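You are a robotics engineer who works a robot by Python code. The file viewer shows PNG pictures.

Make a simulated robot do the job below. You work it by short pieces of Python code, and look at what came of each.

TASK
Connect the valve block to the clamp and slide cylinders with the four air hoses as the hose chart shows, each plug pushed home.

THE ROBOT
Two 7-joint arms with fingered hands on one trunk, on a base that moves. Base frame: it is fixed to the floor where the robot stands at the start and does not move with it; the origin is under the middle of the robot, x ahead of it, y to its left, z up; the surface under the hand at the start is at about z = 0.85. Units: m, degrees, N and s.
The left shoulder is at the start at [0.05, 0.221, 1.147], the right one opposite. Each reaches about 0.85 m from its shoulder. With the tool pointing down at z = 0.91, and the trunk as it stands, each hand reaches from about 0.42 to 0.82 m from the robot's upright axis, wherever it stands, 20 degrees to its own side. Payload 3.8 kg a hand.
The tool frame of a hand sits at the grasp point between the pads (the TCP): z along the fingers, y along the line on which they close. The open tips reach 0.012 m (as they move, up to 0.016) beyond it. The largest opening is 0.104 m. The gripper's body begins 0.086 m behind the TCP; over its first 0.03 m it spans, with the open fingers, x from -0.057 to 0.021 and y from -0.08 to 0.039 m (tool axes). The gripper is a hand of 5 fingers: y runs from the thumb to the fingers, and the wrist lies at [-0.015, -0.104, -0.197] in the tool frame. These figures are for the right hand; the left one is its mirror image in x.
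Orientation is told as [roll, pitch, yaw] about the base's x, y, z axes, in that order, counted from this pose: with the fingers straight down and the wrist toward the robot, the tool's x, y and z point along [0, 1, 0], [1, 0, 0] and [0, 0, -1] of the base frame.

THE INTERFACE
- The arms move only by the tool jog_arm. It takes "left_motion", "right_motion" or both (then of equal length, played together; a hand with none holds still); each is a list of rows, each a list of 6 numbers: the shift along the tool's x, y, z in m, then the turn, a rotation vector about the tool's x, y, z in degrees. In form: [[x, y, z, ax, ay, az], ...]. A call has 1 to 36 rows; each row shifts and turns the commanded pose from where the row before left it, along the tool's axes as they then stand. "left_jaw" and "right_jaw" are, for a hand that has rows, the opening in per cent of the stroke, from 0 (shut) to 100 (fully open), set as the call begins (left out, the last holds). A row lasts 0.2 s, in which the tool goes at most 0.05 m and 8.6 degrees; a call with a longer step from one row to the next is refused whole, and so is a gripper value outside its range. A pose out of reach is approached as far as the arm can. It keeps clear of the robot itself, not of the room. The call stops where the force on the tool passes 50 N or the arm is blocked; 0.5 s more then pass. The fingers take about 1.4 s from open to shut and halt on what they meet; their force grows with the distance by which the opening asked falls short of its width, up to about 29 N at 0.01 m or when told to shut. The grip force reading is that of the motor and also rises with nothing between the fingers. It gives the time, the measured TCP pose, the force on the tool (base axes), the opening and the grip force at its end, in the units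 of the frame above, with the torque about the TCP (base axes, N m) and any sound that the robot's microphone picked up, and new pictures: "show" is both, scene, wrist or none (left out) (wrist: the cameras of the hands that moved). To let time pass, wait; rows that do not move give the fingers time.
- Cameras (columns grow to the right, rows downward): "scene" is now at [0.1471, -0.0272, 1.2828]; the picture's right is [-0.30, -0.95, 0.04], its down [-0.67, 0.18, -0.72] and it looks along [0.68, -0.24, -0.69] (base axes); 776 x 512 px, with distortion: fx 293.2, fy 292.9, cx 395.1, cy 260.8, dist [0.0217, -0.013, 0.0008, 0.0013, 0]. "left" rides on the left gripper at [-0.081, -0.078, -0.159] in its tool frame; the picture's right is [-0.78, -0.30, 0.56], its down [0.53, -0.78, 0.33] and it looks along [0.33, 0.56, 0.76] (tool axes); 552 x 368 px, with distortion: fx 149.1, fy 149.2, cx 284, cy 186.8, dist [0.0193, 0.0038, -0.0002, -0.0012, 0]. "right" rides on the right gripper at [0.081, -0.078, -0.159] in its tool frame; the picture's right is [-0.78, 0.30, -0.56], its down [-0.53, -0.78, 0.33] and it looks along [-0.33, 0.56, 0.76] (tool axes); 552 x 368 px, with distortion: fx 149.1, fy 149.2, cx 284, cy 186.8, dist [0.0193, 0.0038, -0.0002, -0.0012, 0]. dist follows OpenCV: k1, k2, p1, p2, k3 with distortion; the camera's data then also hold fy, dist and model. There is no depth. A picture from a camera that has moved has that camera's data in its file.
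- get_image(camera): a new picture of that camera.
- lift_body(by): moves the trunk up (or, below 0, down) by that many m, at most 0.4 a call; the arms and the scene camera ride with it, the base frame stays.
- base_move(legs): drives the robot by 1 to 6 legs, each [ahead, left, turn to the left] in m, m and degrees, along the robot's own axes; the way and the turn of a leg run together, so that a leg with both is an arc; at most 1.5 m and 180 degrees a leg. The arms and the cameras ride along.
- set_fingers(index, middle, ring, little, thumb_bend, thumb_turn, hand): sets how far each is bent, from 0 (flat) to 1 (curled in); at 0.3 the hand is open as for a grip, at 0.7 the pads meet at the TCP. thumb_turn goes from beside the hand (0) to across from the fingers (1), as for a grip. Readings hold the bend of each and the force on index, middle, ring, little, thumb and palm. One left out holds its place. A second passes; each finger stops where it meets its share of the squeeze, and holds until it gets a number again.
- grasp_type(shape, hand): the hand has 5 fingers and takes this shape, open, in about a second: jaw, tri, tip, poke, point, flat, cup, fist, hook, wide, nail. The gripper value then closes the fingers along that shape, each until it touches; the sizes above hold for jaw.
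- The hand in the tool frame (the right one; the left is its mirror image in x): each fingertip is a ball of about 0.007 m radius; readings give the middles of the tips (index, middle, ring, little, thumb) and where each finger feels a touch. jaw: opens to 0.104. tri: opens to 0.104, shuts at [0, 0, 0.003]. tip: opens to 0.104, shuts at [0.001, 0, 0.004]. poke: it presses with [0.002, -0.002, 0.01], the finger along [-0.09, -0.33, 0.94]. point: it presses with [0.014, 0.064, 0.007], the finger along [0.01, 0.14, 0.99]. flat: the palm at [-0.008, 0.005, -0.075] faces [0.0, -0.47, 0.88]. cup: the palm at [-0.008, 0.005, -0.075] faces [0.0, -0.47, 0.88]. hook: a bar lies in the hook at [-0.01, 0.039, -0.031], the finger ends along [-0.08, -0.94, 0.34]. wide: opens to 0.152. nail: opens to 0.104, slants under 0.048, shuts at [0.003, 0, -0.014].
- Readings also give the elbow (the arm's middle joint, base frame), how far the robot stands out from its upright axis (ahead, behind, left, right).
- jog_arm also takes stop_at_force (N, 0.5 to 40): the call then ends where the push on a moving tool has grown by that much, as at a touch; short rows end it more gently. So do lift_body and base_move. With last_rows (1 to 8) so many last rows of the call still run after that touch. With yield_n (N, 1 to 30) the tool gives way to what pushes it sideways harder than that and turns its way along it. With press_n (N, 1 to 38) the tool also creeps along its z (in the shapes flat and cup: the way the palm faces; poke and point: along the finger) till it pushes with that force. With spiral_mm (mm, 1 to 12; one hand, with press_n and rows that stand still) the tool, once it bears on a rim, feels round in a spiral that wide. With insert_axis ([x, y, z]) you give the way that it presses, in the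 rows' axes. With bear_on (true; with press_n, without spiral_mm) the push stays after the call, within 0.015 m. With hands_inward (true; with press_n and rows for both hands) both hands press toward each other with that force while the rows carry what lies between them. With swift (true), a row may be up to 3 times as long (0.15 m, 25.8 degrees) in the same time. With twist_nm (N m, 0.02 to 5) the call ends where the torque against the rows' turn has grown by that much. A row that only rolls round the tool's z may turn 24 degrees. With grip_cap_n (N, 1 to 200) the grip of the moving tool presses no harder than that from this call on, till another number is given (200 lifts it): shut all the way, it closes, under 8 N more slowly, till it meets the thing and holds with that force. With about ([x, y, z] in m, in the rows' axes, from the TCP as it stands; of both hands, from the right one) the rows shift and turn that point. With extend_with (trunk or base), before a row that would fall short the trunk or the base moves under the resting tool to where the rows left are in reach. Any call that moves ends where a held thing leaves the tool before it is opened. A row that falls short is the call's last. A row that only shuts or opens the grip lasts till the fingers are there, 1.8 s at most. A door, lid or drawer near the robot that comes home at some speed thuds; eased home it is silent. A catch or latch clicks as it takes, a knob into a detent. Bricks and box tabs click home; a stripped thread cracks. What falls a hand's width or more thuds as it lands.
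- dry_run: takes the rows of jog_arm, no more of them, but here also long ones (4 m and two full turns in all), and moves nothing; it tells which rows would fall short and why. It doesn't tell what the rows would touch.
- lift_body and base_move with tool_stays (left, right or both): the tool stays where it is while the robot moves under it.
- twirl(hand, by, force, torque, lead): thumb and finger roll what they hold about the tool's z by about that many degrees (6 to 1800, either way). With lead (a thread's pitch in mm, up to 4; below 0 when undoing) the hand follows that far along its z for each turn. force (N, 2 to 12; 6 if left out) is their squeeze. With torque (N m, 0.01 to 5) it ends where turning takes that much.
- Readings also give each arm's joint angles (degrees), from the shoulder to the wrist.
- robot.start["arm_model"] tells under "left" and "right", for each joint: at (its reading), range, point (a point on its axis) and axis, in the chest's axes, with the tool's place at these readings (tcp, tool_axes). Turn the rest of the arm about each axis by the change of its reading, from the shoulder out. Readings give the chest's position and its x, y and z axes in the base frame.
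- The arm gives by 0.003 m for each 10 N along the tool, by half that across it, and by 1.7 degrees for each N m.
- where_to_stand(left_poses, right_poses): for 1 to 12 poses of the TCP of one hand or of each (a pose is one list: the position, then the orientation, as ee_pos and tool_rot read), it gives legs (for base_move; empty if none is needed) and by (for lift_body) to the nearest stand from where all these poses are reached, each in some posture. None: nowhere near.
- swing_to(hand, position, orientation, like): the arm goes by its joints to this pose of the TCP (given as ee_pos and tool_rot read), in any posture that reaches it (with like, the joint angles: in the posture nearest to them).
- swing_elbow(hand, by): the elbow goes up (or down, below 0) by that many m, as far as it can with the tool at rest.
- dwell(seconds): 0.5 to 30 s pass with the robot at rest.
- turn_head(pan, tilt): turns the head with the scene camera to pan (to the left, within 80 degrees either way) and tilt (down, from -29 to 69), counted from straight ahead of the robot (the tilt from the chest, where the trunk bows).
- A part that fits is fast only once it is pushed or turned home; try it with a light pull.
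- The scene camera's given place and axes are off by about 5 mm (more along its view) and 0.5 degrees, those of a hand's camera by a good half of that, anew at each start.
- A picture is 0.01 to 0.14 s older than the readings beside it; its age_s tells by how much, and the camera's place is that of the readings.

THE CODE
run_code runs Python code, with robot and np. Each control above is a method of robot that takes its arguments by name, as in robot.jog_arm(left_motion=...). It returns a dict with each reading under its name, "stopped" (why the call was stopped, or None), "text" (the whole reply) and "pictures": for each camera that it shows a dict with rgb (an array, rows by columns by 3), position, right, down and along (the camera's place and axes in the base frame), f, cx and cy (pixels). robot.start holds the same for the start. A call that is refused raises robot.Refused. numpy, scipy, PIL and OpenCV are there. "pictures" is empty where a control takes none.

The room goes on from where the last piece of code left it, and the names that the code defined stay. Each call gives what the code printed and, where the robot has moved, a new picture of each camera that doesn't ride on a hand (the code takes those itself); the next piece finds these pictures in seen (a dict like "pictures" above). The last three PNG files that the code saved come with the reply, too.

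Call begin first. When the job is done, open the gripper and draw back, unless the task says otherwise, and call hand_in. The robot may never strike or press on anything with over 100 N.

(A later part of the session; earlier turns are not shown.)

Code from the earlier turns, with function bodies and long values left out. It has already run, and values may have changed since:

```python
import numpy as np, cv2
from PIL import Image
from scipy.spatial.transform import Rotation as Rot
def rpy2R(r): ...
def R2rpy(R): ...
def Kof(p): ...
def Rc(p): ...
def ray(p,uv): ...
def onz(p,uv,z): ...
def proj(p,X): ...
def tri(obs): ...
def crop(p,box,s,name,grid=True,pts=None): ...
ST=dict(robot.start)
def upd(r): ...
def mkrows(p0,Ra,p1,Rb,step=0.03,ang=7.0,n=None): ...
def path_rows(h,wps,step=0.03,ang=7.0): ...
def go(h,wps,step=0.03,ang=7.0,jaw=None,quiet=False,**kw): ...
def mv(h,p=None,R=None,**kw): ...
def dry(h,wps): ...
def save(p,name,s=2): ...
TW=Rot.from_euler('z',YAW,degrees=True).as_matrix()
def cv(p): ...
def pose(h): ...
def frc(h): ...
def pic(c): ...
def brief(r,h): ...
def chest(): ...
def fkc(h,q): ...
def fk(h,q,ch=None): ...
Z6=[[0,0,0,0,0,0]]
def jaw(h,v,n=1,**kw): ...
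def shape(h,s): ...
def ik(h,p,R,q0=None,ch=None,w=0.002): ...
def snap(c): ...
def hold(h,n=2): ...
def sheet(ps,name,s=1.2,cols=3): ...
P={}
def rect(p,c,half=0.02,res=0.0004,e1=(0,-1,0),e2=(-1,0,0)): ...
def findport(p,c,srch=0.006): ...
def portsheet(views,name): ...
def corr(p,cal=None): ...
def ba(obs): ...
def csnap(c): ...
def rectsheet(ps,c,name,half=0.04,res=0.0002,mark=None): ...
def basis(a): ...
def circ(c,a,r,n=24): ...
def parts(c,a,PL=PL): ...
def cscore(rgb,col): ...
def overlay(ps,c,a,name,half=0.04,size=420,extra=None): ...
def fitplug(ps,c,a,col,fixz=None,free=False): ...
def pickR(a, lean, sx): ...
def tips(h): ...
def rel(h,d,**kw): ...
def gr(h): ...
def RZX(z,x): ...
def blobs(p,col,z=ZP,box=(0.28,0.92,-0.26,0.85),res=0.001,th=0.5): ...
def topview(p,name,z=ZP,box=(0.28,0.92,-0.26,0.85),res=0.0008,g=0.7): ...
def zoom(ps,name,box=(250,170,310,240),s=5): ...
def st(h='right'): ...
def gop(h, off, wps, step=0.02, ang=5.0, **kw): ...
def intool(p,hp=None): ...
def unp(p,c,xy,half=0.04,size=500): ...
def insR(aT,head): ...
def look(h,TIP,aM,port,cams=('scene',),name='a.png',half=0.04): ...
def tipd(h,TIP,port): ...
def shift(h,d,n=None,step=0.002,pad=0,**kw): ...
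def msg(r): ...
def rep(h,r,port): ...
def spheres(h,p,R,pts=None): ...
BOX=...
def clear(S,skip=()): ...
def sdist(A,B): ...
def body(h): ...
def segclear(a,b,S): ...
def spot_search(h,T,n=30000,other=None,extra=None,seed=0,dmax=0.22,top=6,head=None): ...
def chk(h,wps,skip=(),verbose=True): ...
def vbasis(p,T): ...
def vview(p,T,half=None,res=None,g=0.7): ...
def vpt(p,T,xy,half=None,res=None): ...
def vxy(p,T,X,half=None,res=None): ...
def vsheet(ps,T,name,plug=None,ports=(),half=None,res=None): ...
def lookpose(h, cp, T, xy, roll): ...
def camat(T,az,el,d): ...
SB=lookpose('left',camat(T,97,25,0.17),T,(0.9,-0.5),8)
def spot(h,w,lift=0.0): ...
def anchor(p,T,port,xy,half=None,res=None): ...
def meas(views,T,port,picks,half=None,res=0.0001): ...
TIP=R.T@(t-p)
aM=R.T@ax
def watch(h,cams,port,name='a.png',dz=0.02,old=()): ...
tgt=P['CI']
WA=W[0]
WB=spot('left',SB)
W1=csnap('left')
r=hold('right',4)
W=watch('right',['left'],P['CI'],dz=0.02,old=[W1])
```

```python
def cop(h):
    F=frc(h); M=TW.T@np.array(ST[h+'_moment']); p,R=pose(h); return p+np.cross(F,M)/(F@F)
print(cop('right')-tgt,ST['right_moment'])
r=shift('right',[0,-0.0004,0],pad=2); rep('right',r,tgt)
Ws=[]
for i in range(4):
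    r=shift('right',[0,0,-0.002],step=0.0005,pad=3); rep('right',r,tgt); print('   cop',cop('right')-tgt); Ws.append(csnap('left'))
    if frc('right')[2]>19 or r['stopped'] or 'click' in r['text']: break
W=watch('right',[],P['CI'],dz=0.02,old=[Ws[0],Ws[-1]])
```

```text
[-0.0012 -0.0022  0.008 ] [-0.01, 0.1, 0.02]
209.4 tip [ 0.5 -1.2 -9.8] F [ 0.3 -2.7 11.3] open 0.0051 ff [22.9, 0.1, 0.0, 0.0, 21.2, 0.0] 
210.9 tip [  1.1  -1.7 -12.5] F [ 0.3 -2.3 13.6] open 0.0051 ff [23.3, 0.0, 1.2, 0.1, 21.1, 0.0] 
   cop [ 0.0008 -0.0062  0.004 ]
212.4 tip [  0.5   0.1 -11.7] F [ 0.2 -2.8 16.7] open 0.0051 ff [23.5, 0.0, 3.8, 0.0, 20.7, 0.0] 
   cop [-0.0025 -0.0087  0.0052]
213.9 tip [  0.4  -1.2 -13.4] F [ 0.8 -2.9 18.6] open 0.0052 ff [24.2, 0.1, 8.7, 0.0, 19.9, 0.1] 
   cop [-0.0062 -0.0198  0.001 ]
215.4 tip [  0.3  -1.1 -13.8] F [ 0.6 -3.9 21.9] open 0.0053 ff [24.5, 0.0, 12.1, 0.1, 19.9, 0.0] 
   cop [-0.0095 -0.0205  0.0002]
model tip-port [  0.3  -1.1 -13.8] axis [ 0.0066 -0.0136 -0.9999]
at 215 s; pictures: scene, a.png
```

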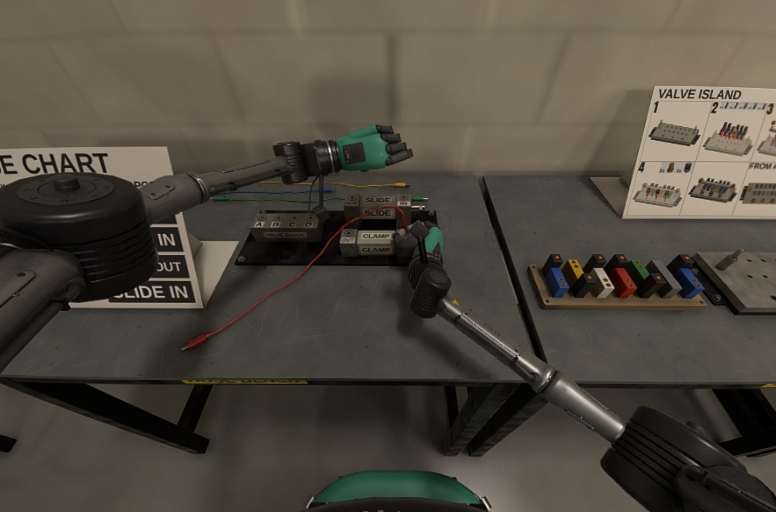

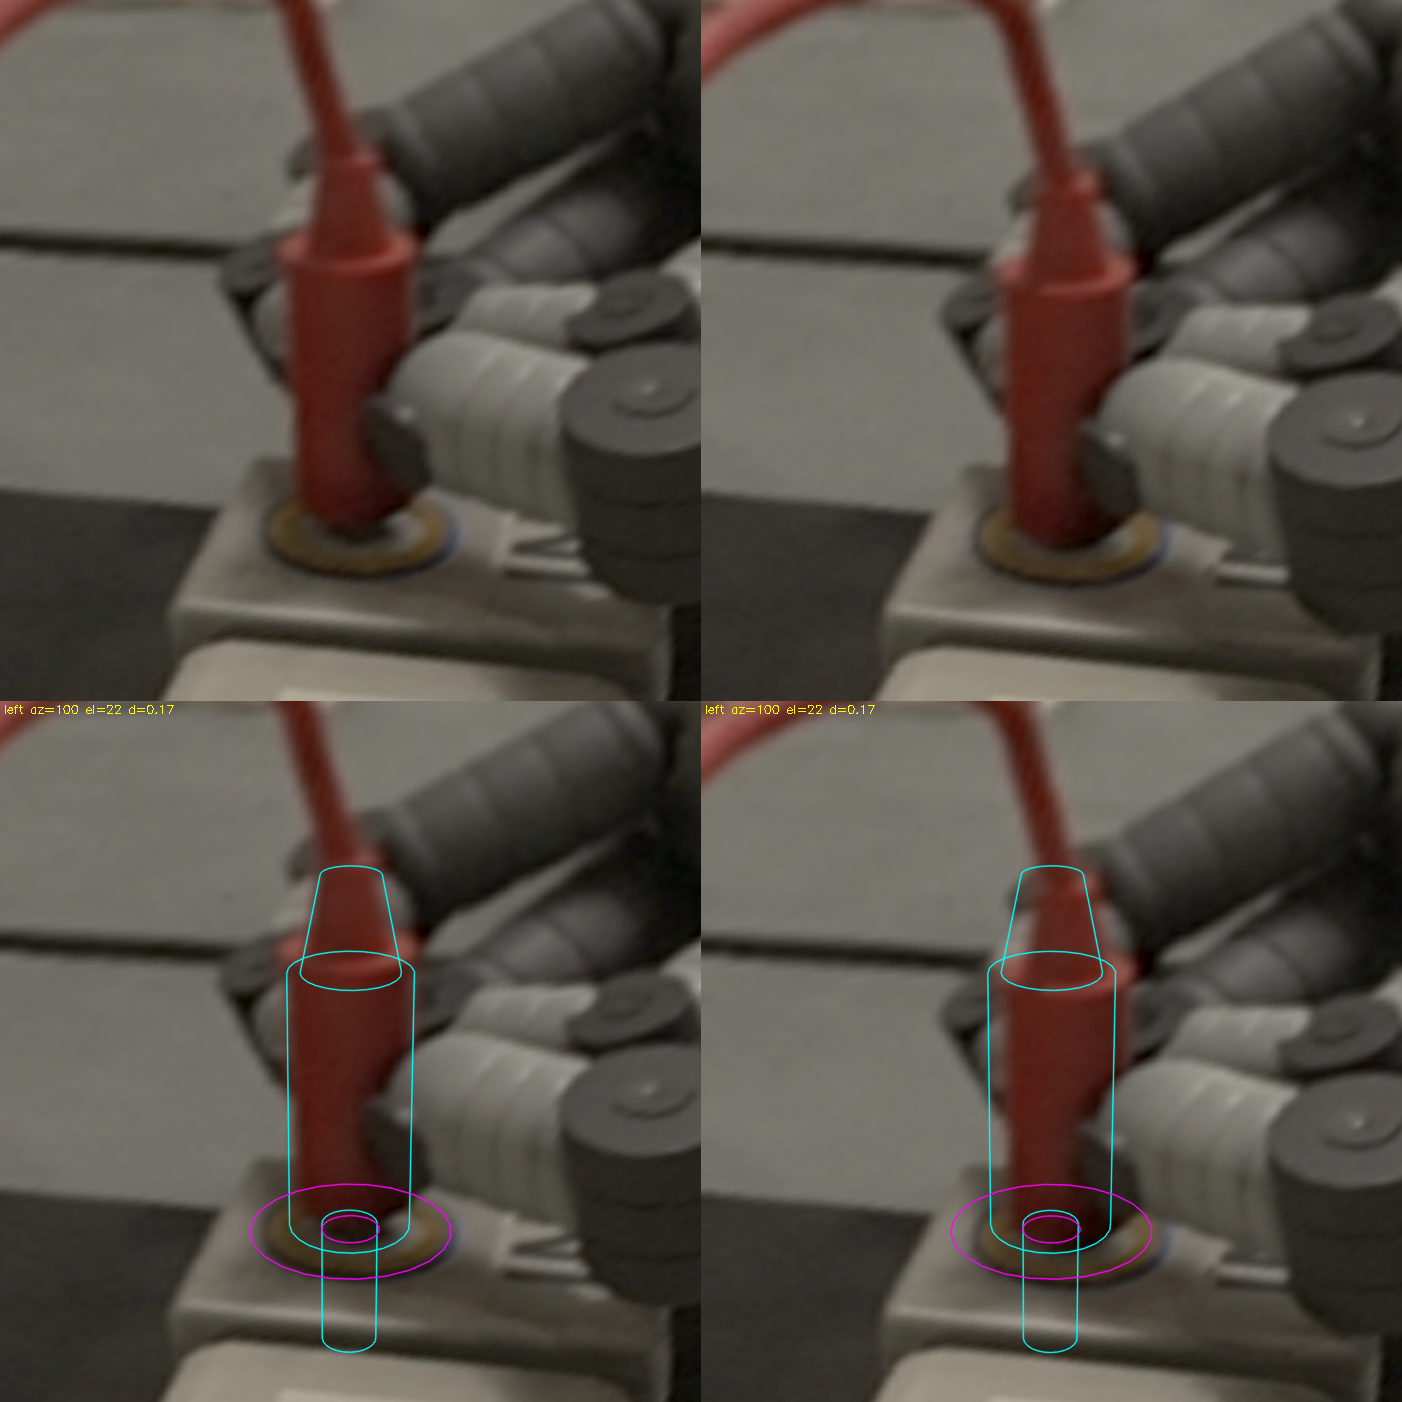

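```python
r=shift('right',[0,0,0.006],step=0.001,pad=3); rep('right',r,tgt)
r=shift('right',[0,-0.0005,0.002],step=0.001,pad=3); rep('right',r,tgt)
r=jaw('right',0,n=3,grip_cap_n=10); rep('right',r,tgt)
PINCH=TIP-aM*0.027
p,R=pose('right')
ang=-12
row=[0,0,0,0,ang/8,0]
Rn=R@Rot.from_euler('y',ang,degrees=True).as_matrix(); print('z before/after',R[:,2],Rn[:,2])
if Rn[2,2]>R[2,2]: ang=-ang; row=[0,0,0,0,ang/8,0]
r=upd(robot.jog_arm(right_motion=[row]*8+Z6*3,about=[float(v) for v in PINCH]))
Q=Rot.from_euler('y',-ang,degrees=True).as_matrix(); aM=Q@aM; TIP=PINCH+aM*0.027
rep('right',r,tgt); st()
W=watch('right',['left'],P['CI'],dz=0.02)
```

```text
217.3 tip [  0.2  -1.1 -13.8] F [-1.4 -3.  12.4] open 0.0053 ff [22.8, 0.0, 9.7, 0.0, 19.8, 0.0] 
218.6 tip [  0.3  -1.1 -13.8] F [-1.6 -2.8  9.1] open 0.0052 ff [22.0, 0.1, 8.5, 0.0, 19.6, 0.0] 
219.7 tip [ -0.6  -0.3 -14.1] F [-1.8 -1.9  9.4] open 0.006 ff [10.1, 0.0, 8.6, 0.0, 8.8, 0.0] 
z before/after [ 0.7245  0.6059 -0.3285] [ 0.65    0.5566 -0.5175]
222.0 tip [  0.7   0.8 -15. ] F [ 0.3 -1.9  4.3] open 0.0072 ff [9.9, 0.0, 0.1, 0.0, 9.4, 0.0] 
222.0 None 0.0072 10.0 [9.9, 0.0, 0.1, 0.0, 9.4, 0.0] [[0.0033, 0.0037, -0.0091], None, None, None, [0.0034, -0.0079, -0.0093]]
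model tip-port [  0.7   0.8 -15. ] axis [ 0.0032  0.0017 -1.    ]
at 222 s; pictures: scene, a.png
```

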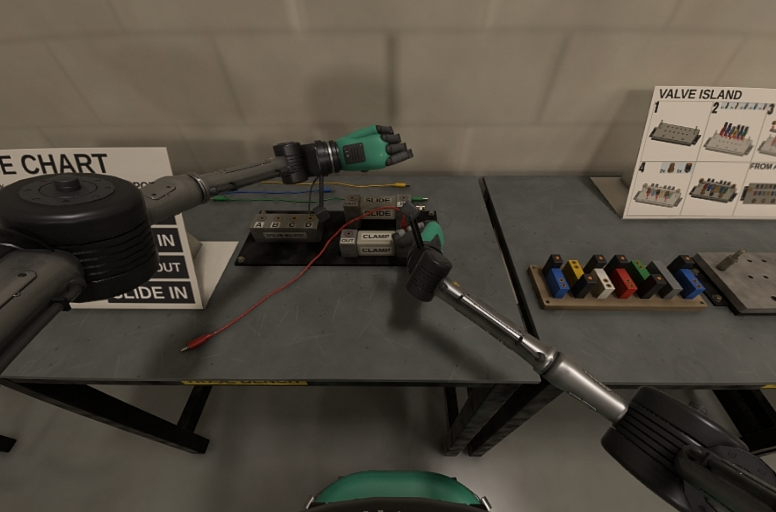

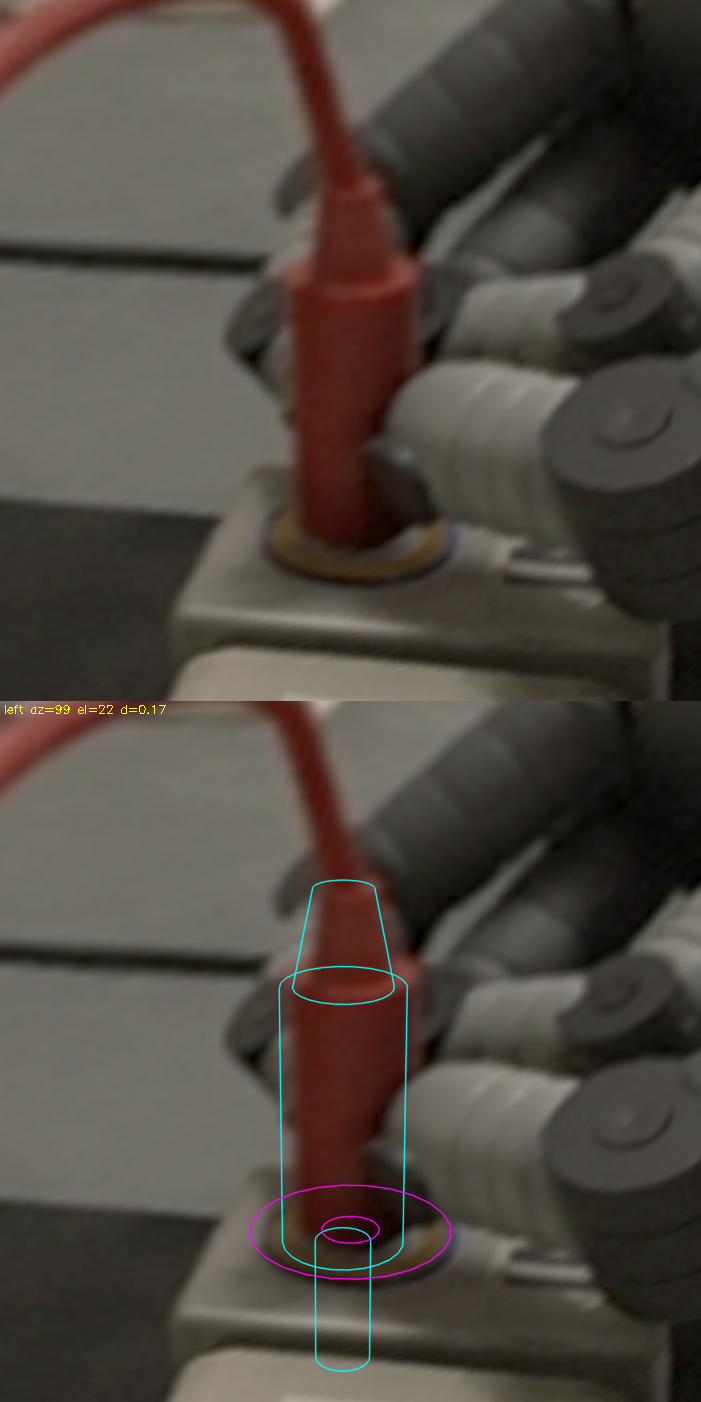

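```python
r=jaw('right',0,n=3,grip_cap_n=28); rep('right',r,tgt)
Ws=[csnap('left')]
for i in range(7):
    r=shift('right',[0,0,-0.002],step=0.0005,pad=3); rep('right',r,tgt); print('   cop',cop('right')-tgt); Ws.append(csnap('left'))
    if TW.T@np.array(r['right_mean force'])@[0,0,1]>19 or r['stopped'] or max(r['right_finger forces'][1:4])>2: break
def strip(Ws,port,name,dz=0.017,half=0.025,res=0.0001,w=140):
    ims=[]
    for p in Ws:
        im=vview(p,port+[0,0,dz],half,res); n=im.shape[0]//2; ims.append(im[:,n-w:n+w])
    Image.fromarray(np.hstack(ims)).save(name)
strip(Ws[-6:],tgt,'a.png')
```

```text
222.8 tip [  0.3   0.6 -15. ] F [-0.5 -2.1  3.9] open 0.0064 ff [23.7, 0.0, 0.0, 0.0, 24.4, 0.0] 
224.3 tip [  0.3   0.6 -15. ] F [-2.3 -2.3  6.2] open 0.0064 ff [24.1, 0.0, 0.0, 0.1, 25.0, 0.0] 
   cop [0.002  0.0102 0.0036]
225.8 tip [ -0.6  -0.8 -16.4] F [-1.6 -4.   9.4] open 0.0064 ff [25.6, 0.0, 0.0, 0.1, 25.1, 0.0] 
   cop [-0.0009  0.0024  0.    ]
227.3 tip [ -0.5  -0.7 -16.9] F [-4.5 -4.2 11.3] open 0.0065 ff [26.7, 0.1, 0.0, 0.1, 26.5, 0.0] 
   cop [0.0013 0.0075 0.0016]
228.8 tip [ -0.2  -0.9 -18.9] F [-3.8 -4.1 11.7] open 0.0067 ff [27.6, 0.1, 0.0, 0.0, 27.4, 0.1] heard: snap
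   cop [ 0.0013  0.0067 -0.0014]
230.3 tip [ -0.1  -0.9 -19.3] F [-4.2 -4.7 14.2] open 0.0067 ff [28.5, 0.1, 0.0, 0.1, 28.0, 0.1] 
   cop [-0.0009  0.0048 -0.0028]
231.8 tip [ -0.1  -1.9 -21. ] F [-4.5 -5.2 16.6] open 0.007 ff [29.3, 0.1, 0.0, 0.0, 28.2, 0.1] 
   cop [ 0.0013  0.0051 -0.0032]
233.3 tip [ -0.3  -2.  -21.5] F [-4.  -7.  18.7] open 0.0075 ff [32.2, 0.1, 0.0, 0.1, 28.7, 0.1] 
   cop [ 0.0014  0.0052 -0.0034]
at 233 s; pictures: scene, a.png
```

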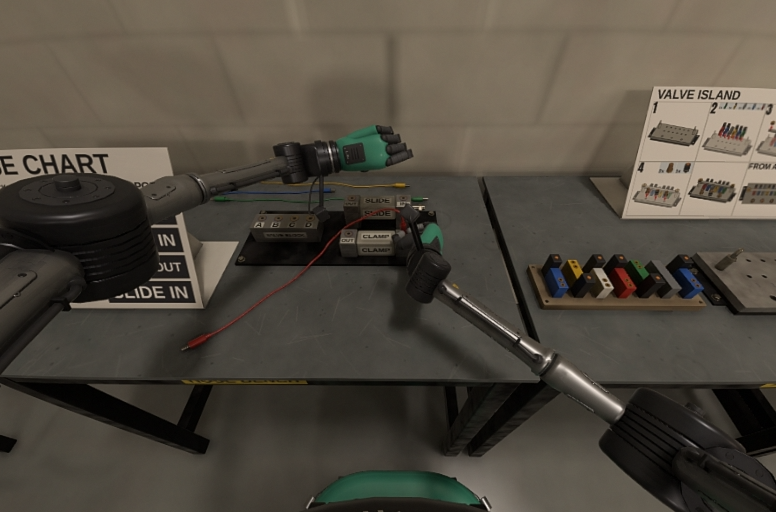

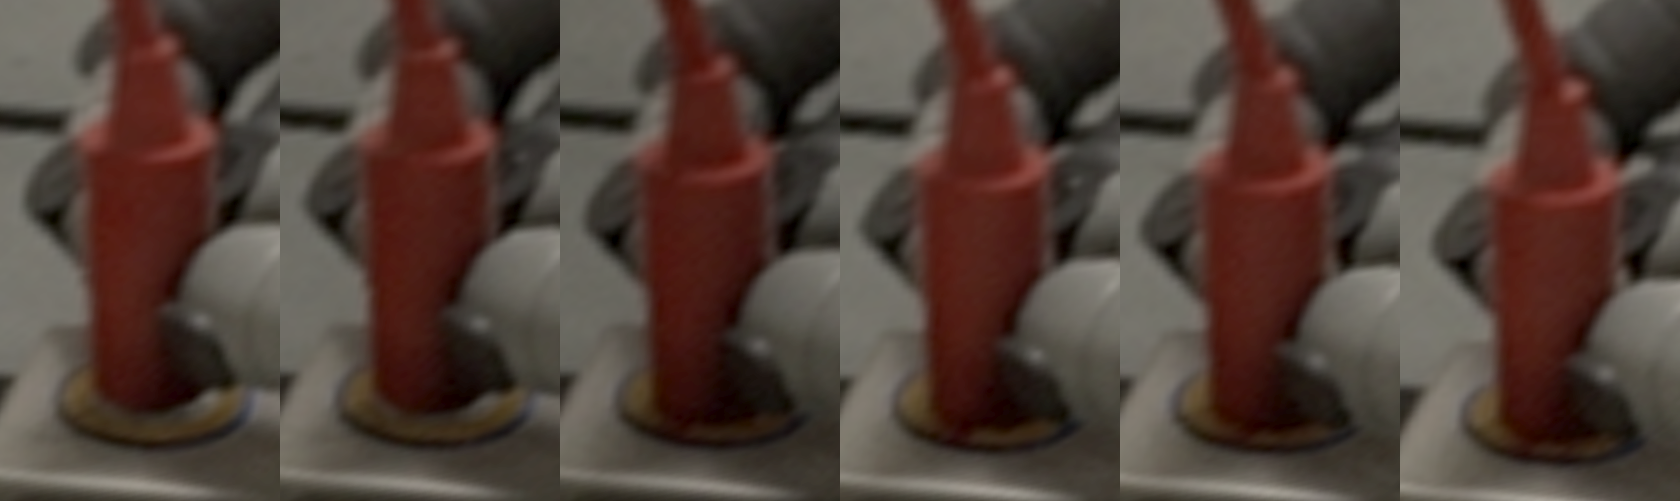

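```python
def mF(r,h): return TW.T@np.array(r.get(h+'_mean force') or r[h+'_ft_force'])
def unload(h,port,target=0.0,n=8,tol=1.2):
    r=hold(h,3)
    for i in range(n):
        F=mF(r,h)-[0,0,target]
        if abs(F[2])<tol and np.linalg.norm(F[:2])<1.8: break
        d=np.clip(F*np.array([0.0003,0.0003,0.0006]),-0.005,0.005); r=shift(h,d,step=0.001,pad=3); rep(h,r,port)
    return r
r=unload('right',tgt); Ws=[csnap('left')]
r=unload('right',tgt,target=-3,tol=0.7); Ws.append(csnap('left'))
r=unload('right',tgt)
r=jaw('right',26); rep('right',r,tgt); Ws.append(csnap('left'))
strip(Ws,tgt,'a.png',w=200)
```

```text
235.9 tip [ -0.4  -1.3 -20.3] F [-0.1 -2.7  9.8] open 0.0064 ff [26.5, 0.0, 0.0, 0.1, 25.0, 0.0] 
237.8 tip [ -0.5  -1.6 -19.9] F [-1.8 -1.2  3.2] open 0.005 ff [23.9, 0.0, 0.0, 0.1, 25.0, 0.0] 
239.1 tip [ -1.9  -1.3 -20.4] F [-0.6 -0.3 -0.1] open 0.0042 ff [22.2, 0.1, 0.1, 0.0, 22.7, 0.1] 
241.3 tip [ -0.6  -2.5 -17.9] F [ 0.3 -0.1  0.9] open 0.0052 ff [11.5, 0.0, 0.0, 0.0, 11.8, 0.0] 
242.8 tip [ -0.5  -2.5 -16.7] F [-1.4 -0.3 -3.2] open 0.0045 ff [21.9, 0.0, 0.0, 0.0, 23.0, 0.1] 
244.7 tip [ -2.3  -2.8 -17.1] F [-2.1 -1.8 -2.7] open 0.0046 ff [22.6, 0.1, 0.0, 0.0, 22.9, 0.1] 
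246.2 tip [ -3.7  -3.3 -19.7] F [-1.9 -2.  -1.3] open 0.0057 ff [16.3, 0.0, 0.0, 0.0, 15.1, 0.1] 
247.7 tip [ -3.9  -3.6 -19.5] F [-1.3 -1.2 -0.2] open 0.005 ff [11.6, 0.0, 0.0, 0.1, 11.2, 0.1] 
249.2 tip [ -3.5  -3.  -19.3] F [-0.4 -0.5  0. ] open 0.0264 ff [0.6, 0.1, 0.1, 0.0, 0.1, 0.0]
at 249 s; pictures: scene, a.png
```

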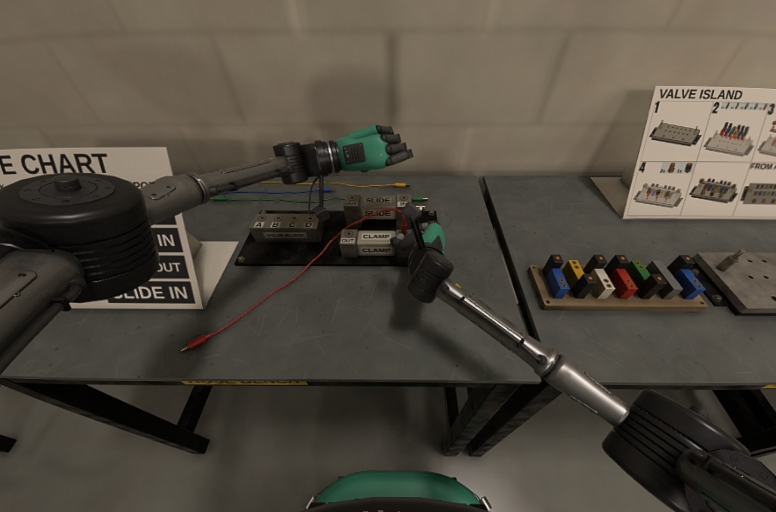

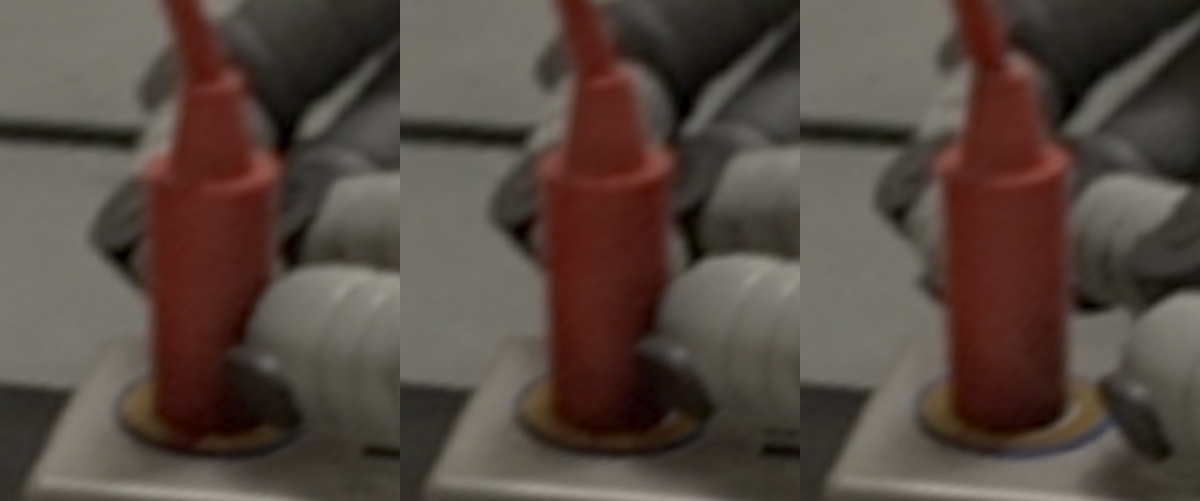

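```python
r=shift('right',[0.003,0.002,0.006],pad=2); rep('right',r,tgt)
r=jaw('right',0,n=5,grip_cap_n=22); rep('right',r,tgt)
r=unload('right',tgt,target=8,tol=1.5); Ws=[csnap('left')]
r=jaw('right',30,n=1); rep('right',r,tgt)
r=hold('right',3); rep('right',r,tgt); Ws.append(csnap('left'))
p,R=pose('right')
r=mv('right',p-R[:,2]*0.04+[0,0,0.01],step=0.008); Ws.append(csnap('left'))
strip(Ws,tgt,'a.png',w=200)
```

```text
250.5 tip [  0.2  -1.6 -14.7] F [-0.  -0.1 -0.1] open 0.0278 ff [0.0, 0.0, 0.0, 0.1, 0.0, 0.0] 
252.9 tip [ -0.2  -2.6 -14.8] F [-0.7 -0.4  0.5] open 0.0043 ff [18.9, 0.1, 0.1, 0.1, 19.4, 0.1] 
255.1 tip [ -0.3  -2.4 -15.1] F [-0.4 -2.2  5.5] open 0.0043 ff [22.1, 0.0, 0.1, 0.0, 20.8, 0.0] 
256.2 tip [ -1.5  -2.5 -15.4] F [-1.1 -1.7  6.3] open 0.0043 ff [20.1, 0.1, 0.0, 0.0, 19.4, 0.0] 
257.3 tip [ -1.7  -2.7 -15.9] F [-0.8 -2.   7.9] open 0.0043 ff [20.4, 0.1, 0.0, 0.1, 19.4, 0.1] 
258.2 tip [ -1.5  -2.4 -15.2] F [-0.8 -2.2  7.2] open 0.0043 ff [20.2, 0.1, 0.0, 0.1, 19.4, 0.1] 
259.1 tip [ -1.7  -2.6 -15.5] F [-0.6 -1.1  7.9] open 0.0043 ff [21.0, 0.0, 0.0, 0.0, 20.9, 0.1] 
261.5 tip [ -1.5  -2.5 -15.4] F [-0.4 -0.1 -0.1] open 0.031 ff [0.0, 0.0, 0.1, 0.0, 0.0, 0.1] 
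262.2 tip [ -1.4  -2.6 -15.5] F [-0.1 -0.1 -0.1] open 0.031 ff [0.0, 0.0, 0.0, 0.1, 0.0, 0.1] 
t=263.8 stop=None right: p=[ 0.573  -0.0409  0.9285] rpy=[ 59.2   2.8 -50.6] F=[ 0.7  0.2 -0.6] open=0.031 g=0.1 ff=[0.1, 0.1, 0.0, 0.0, 0.1, 0.1] q=[27.5, 24.3, -49.3, 104.4, -19.1, -62.7, 133.8]
at 264 s; pictures: scene, a.png
```

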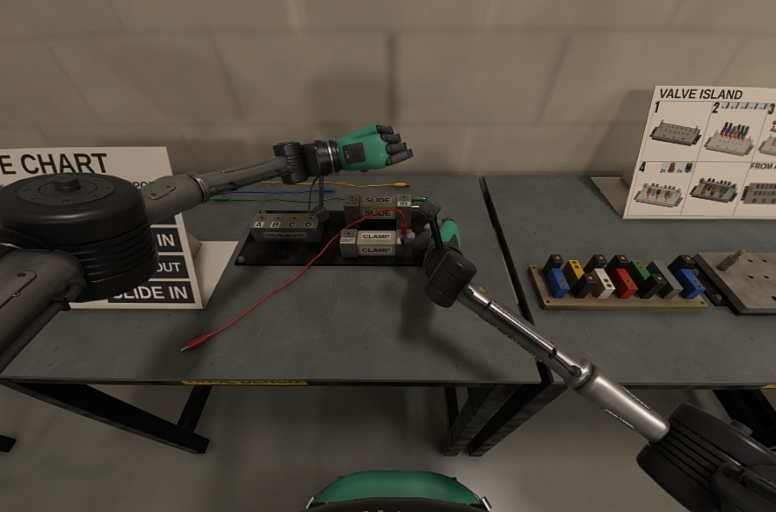

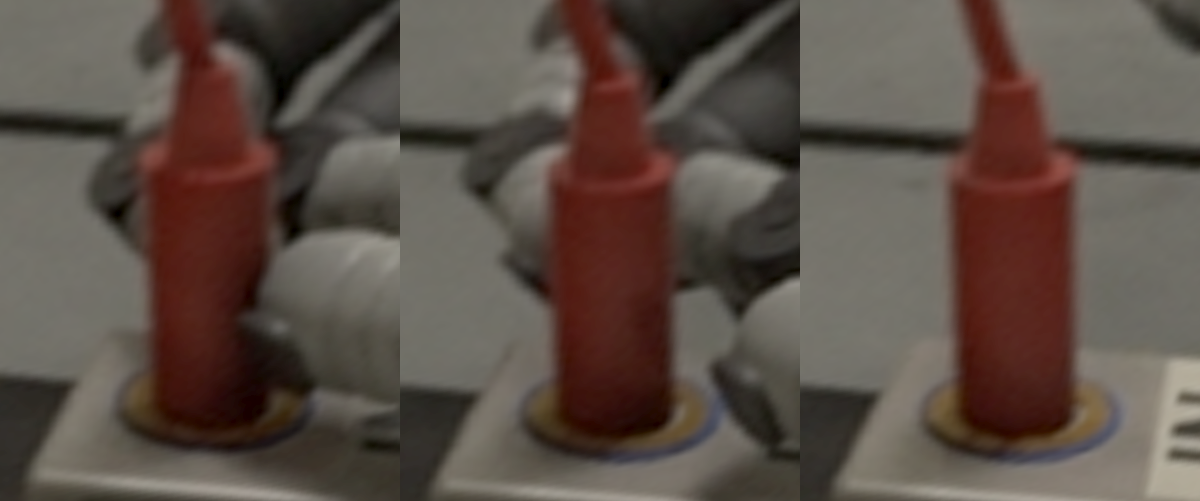

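```python
wp=[([0.50,-0.12,1.03],rpy2R([45,0,-25])),([0.42,-0.18,1.08],rpy2R([10,0,10]))]
chk('right',wp); go('right',wp)
wp=[(pose('left')[0]+[-0.02,0.02,0.06],None),([0.58,0.15,1.14],rpy2R([50,-35,-80])),([0.38,0.30,1.12],rpy2R([0,-10,-70])),([0.30,0.36,1.02],rpy2R([-30,0,-75]))]
m,ok=chk('left',wp)
if ok and m>0.02:
    go('left',wp); hold('left'); B1=csnap('left')
    wp=[([0.28,0.25,1.0],rpy2R([-45,0,-90]))]; m,ok=chk('left',wp)
    if ok and m>0.02: go('left',wp); hold('left')
    B2=csnap('left')
    crop(B1,(276,0,552,300),3.5,'a.png'); crop(B2,(276,0,552,300),3.5,'b.png')
```

```text
chk [('clamp', (0.054, 0)), ('rod1', (0.063, 0)), ('plate', (0.076, 7))] arm-arm 0.123 ikerr 0.0 q [ 53.  70. -38. 133.  69. -76.  49.] | every row is in reach
t=266.7 stop=None right: p=[ 0.42   -0.1789  1.081 ] rpy=[9.8 0.2 9.6] F=[1.3 0.  0.2] open=0.031 g=0.0 ff=[0.0, 0.1, 0.0, 0.0, 0.1, 0.1] q=[54.0, 70.1, -38.8, 133.1, 68.8, -76.3, 49.7]
chk [('clamp', (0.087, 15)), ('chart', (0.089, 14)), ('valve', (0.094, 15))] arm-arm 0.22 ikerr 0.0 q [ 143.   92. -146.  100.  -47.   93.  123.] | every row is in reach
t=272.5 stop=None left: p=[0.3018 0.3612 1.0191] rpy=[-29.9  -0.1 -74.9] F=[-0.5 -0.9 -0.3] open=0.0278 g=0.1 ff=[0.0, 0.1, 0.0, 0.1, 0.0, 0.0] q=[132.5, 91.2, -135.9, 99.7, -46.5, 91.9, 122.4]
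chk [('chart', (0.078, 14)), ('table', (0.141, 7)), ('foot', (0.182, 7))] arm-arm 0.37 ikerr 0.0 q [ 118.   67. -137.  103.  -31.   85.  121.] | every row is in reach
t=274.4 stop=None left: p=[0.2788 0.2491 0.9993] rpy=[-45.2  -0.1 -90. ] F=[-0.6  0.  -0.2] open=0.0278 g=0.0 ff=[0.1, 0.0, 0.1, 0.0, 0.0, 0.0] q=[109.5, 70.4, -125.3, 103.2, -35.3, 87.6, 125.3]
at 275 s; pictures: scene, a.png, b.png
```

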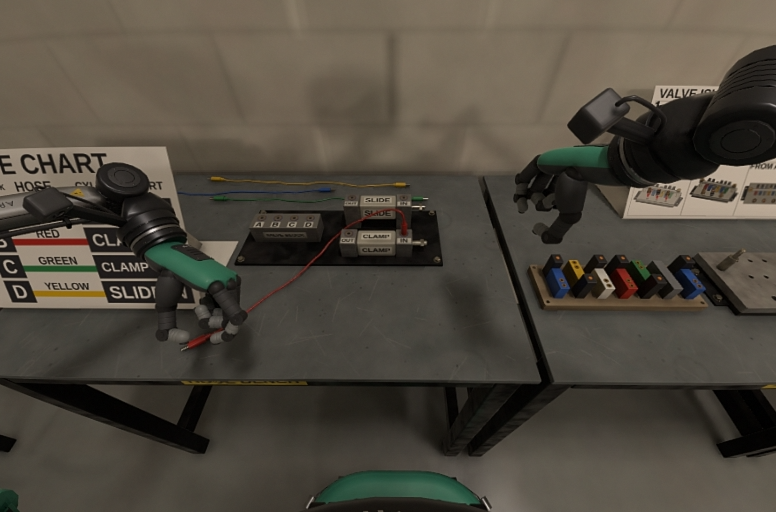

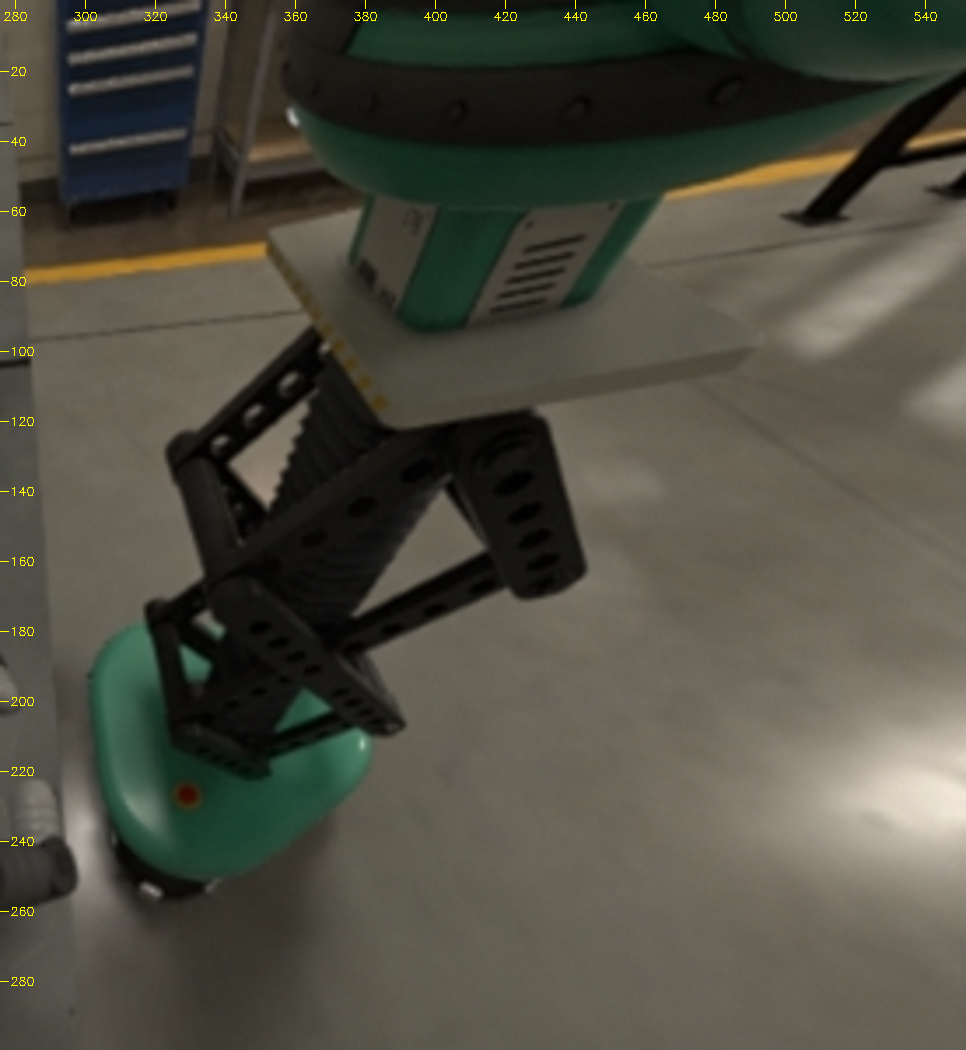

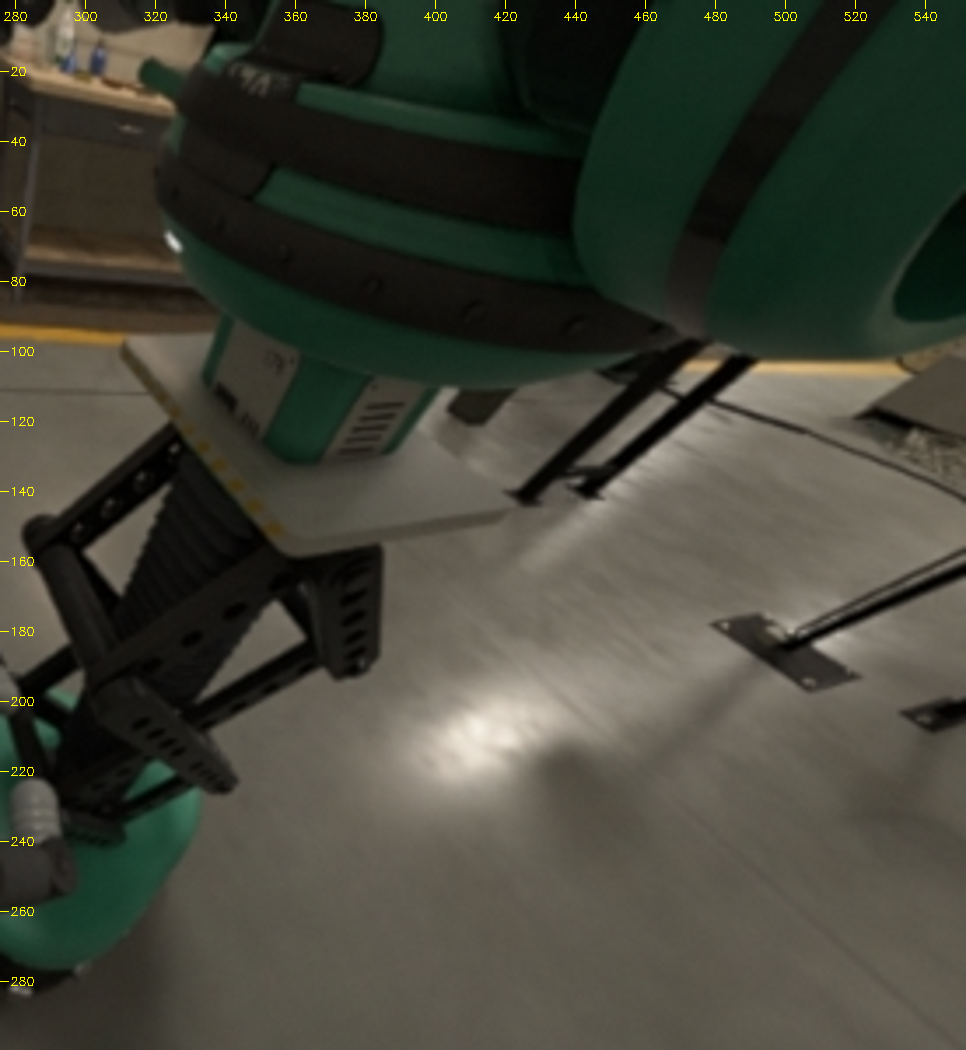

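```python
def cp_(x,y): return (276+x/3.5-0.5,y/3.5-0.5)
for n,a_,b_ in [('plat near corner',(395,425),(295,552)),('plat far corner',(268,235),(122,345)),('link near',(225,600),(105,705)),('link far',(178,450),(35,532)),('belly',(283,70),(155,175)),('base wheel',(150,890),(18,990))]:
    print(n,tri([(B1,cp_(*a_)),(B2,cp_(*b_))]))
print(ST['left_elbow'],fk('left',ST['left_joint angles'])[2])
s=csnap('scene')
for uv in [(390,472),(310,500),(485,500)]: print(onz(s,uv,0.2),onz(s,uv,0.3))
crop(s,(150,380,550,512),3,'a.png')
topview(s,'b.png',box=(0.28,1.0,-0.35,0.85))
```

```text
plat near corner (array([0.07  , 0.1445, 0.9884]), [array([-0.1,  0.1]), array([ 0.1, -0.1])])
plat far corner (array([ 0.073 , -0.1233,  0.9966]), [array([-0.3,  0.9]), array([ 0.2, -0.8])])
link near (array([0.125 , 0.1142, 0.7875]), [array([-0.8,  0.8]), array([ 0.8, -0.9])])
link far (array([ 0.1246, -0.1117,  0.8004]), [array([-0.,  0.]), array([ 0., -0.])])
belly (array([ 0.1078, -0.0789,  1.1078]), [array([ 0.1, -2.5]), array([-0.1,  2.4])])
base wheel (array([0.1629, 0.2684, 0.1609]), [array([-0.1,  0.1]), array([ 0.1, -0.1])])
[0.3767, 0.3446, 1.2443] [[0.029  0.1525 1.2294]
 [0.0293 0.2215 1.2294]
 [0.0579 0.3039 1.2375]
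 [0.1512 0.488  1.2461]
 [0.2504 0.4622 1.2091]
 [0.4282 0.3537 1.1296]
 [0.397  0.3206 1.0986]]
[0.2305 0.0204 0.2   ] [0.2205 0.0186 0.3   ]
[0.1611 0.2632 0.2   ] [0.1571 0.2404 0.3   ]
[ 0.1625 -0.2686  0.2   ] [ 0.1583 -0.2454  0.3   ]
at 275 s; pictures: a.png, b.png
```

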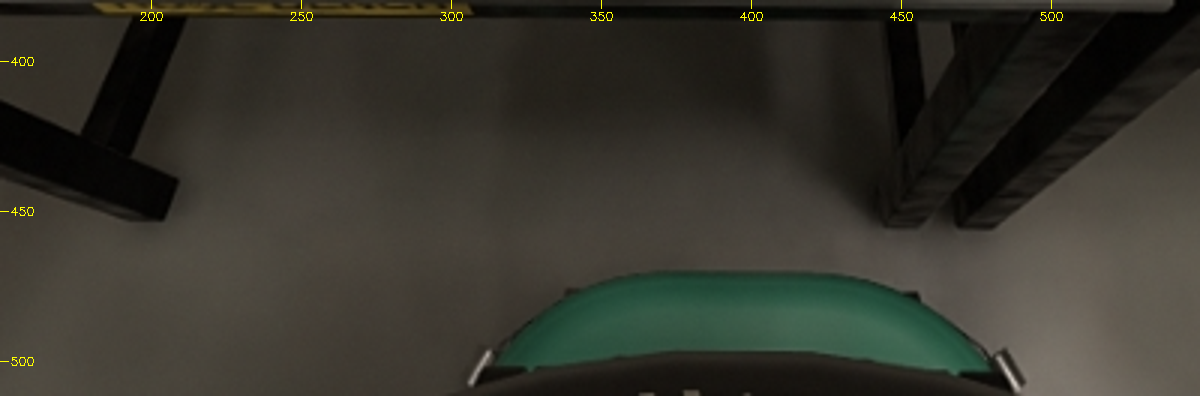

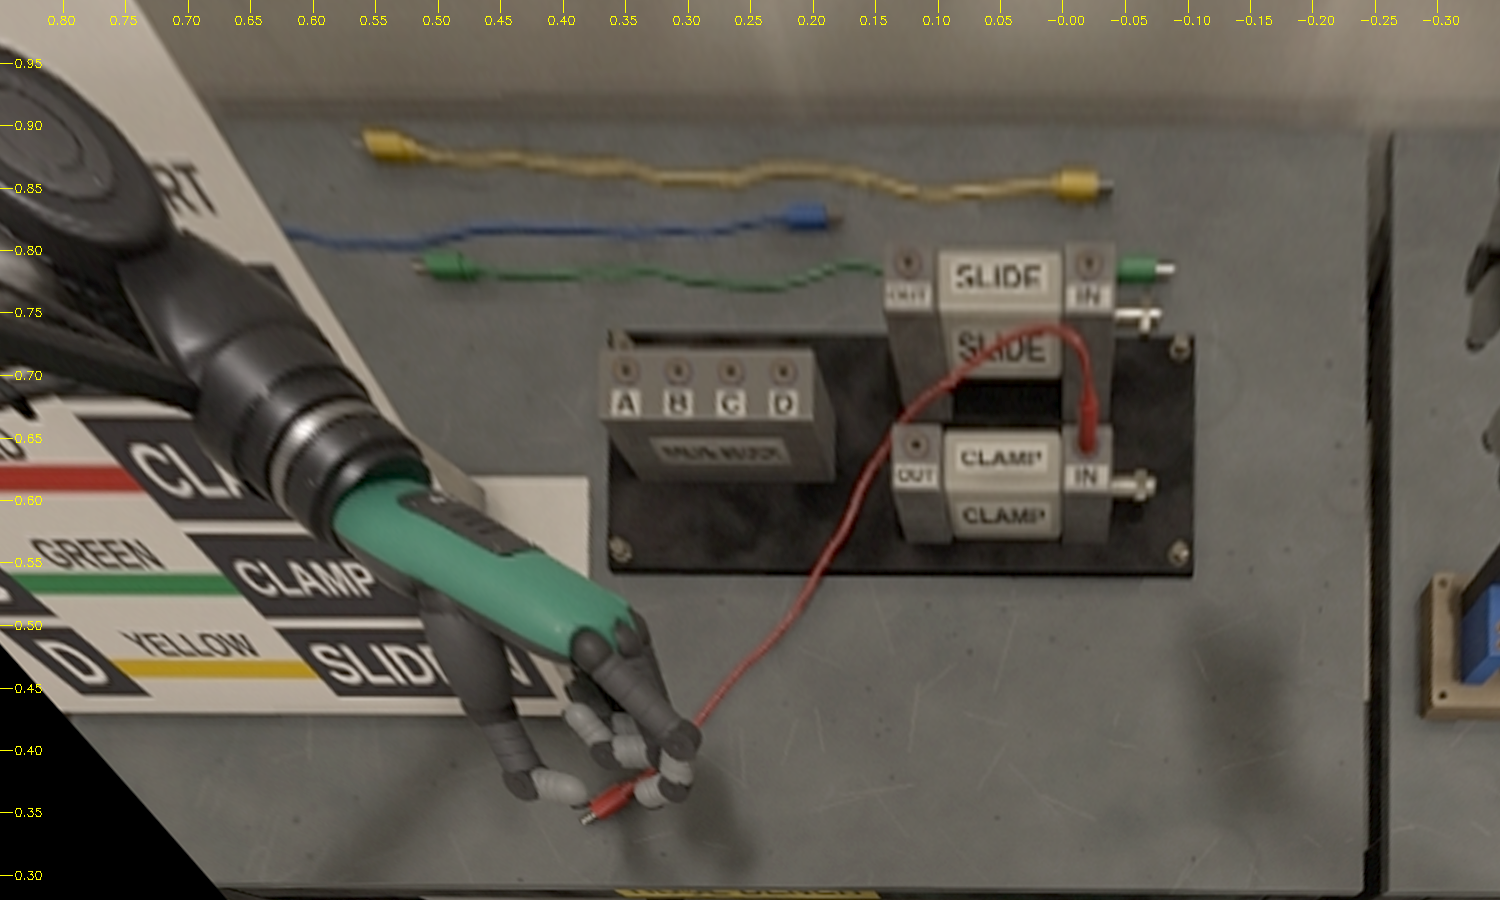

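```python
BOX['wall']=([0.922,-3,0],[2,3,3])
wp=[([0.36,0.18,1.10],rpy2R([-10,-15,-75])),([0.48,0.10,1.16],rpy2R([45,-35,-70]))]
m,ok=chk('left',wp)
if ok and m>0.02:
    for w in wp: go('left',[w]); print(list(clear(body('left')).items())[:3],sdist(body('left'),body('right')), TW.T@np.array(ST['left_elbow']))
```

```text
chk [('chart', (0.107, 14)), ('table', (0.168, 0)), ('foot', (0.233, 12))] arm-arm 0.206 ikerr 0.0 q [  24.   50.  -17.  140. -143.   44.  171.] | every row is in reach
t=276.9 stop=None left: p=[0.3591 0.1806 1.1013] rpy=[-10.2 -14.8 -75.3] F=[ 0.1  0.1 -0.4] open=0.0278 g=0.1 ff=[0.1, 0.1, 0.0, 0.0, 0.0, 0.0] q=[120.0, 83.9, -112.0, 120.4, -41.7, 60.3, 131.9]
[('chart', (0.196, 14)), ('table', (0.245, 0)), ('clamp', (0.283, 7))] 0.27502212368364604 [0.0867 0.5097 1.2454]
t=281.8 stop=None left: p=[0.4799 0.1004 1.1605] rpy=[ 45.  -34.9 -69.9] F=[-0.1 -0.6 -0.5] open=0.0278 g=0.0 ff=[0.0, 0.1, 0.0, 0.1, 0.0, 0.0] q=[18.8, 36.8, -10.6, 139.8, -140.3, 52.0, 157.7]
[('table', (0.158, 20)), ('clamp', (0.258, 3)), ('chart', (0.259, 3))] 0.20597585896474352 [0.1206 0.3958 1.0086]
at 282 s; pictures: scene
```

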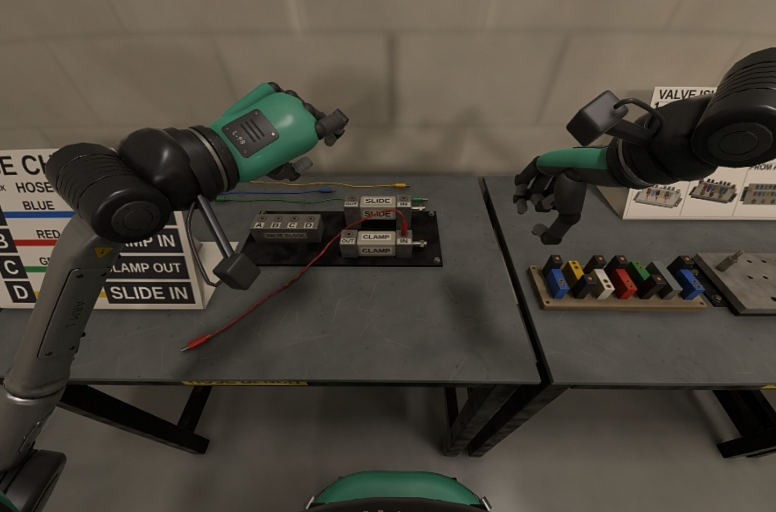

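```python
def swing(h,p,R,like):
    return upd(robot.swing_to(hand=h,position=[float(v) for v in TW@np.array(p)],orientation=[float(v) for v in R2rpy(TW@R)],like=[float(v) for v in like]))
def jchk(h,q1):
    q0=np.array(ST[h+'_joint angles']); B=body('left' if h=='right' else 'right'); m=(9,);md=9
    for t in np.linspace(0,1,15):
        p,R,pts=fk(h,q0+(np.array(q1)-q0)*t); S=spheres(h,p,R,pts); k,v=list(clear(S).items())[0]; m=min(m,(v[0],k)); md=min(md,sdist(S,B))
    return m,md
q=np.array(ST['left_joint angles']); q1=q.copy(); q1[3]=120; q1[5]=15
p,R,_=fk('left',q1); print(p,R2rpy(R)); m,ok=chk('left',[(p,R)])
if ok and m>0.05:
    mv('left',p,R); q=np.array(ST['left_joint angles']); q2=q.copy()
    if q[4]<-60:
        q2[4]+=180; q2[5]*=-1; q2[6]-=180; p,R=pose('left'); print(jchk('left',q2))
        if jchk('left',q2)[0][0]>0.06: r=swing('left',p,R,q2); brief(r,'left')
```

```text
[0.58   0.1602 1.1866] [ 57.5595 -57.7236 -73.0472]
chk [('table', (0.151, 20)), ('chart', (0.164, 13)), ('valve', (0.245, 3))] arm-arm 0.24 ikerr 0.0 q [  18.   33.   -9.  120. -135.   17.  149.] | every row is in reach
t=283.2 stop=None left: p=[0.5807 0.1603 1.1867] rpy=[ 57.7 -58.1 -73.5] F=[-1.4 -0.7 -0.5] open=0.0278 g=0.0 ff=[0.0, 0.1, 0.0, 0.1, 0.1, 0.0] q=[17.4, 26.6, -5.0, 119.5, -126.2, 21.4, 136.3]
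((0.139, 'table'), 0.2716212286247673)
t=287.4 stop=None left: p=[0.58   0.1605 1.1864] rpy=[ 58.  -58.1 -73.5] F=[-0.2 -0.1 -0.1] open=0.0278 g=0.1 ff=[0.0, 0.0, 0.0, 0.1, 0.1, 0.0] q=[17.2, 27.2, -5.3, 119.6, 53.3, -20.8, -43.0]
at 287 s; pictures: scene
```

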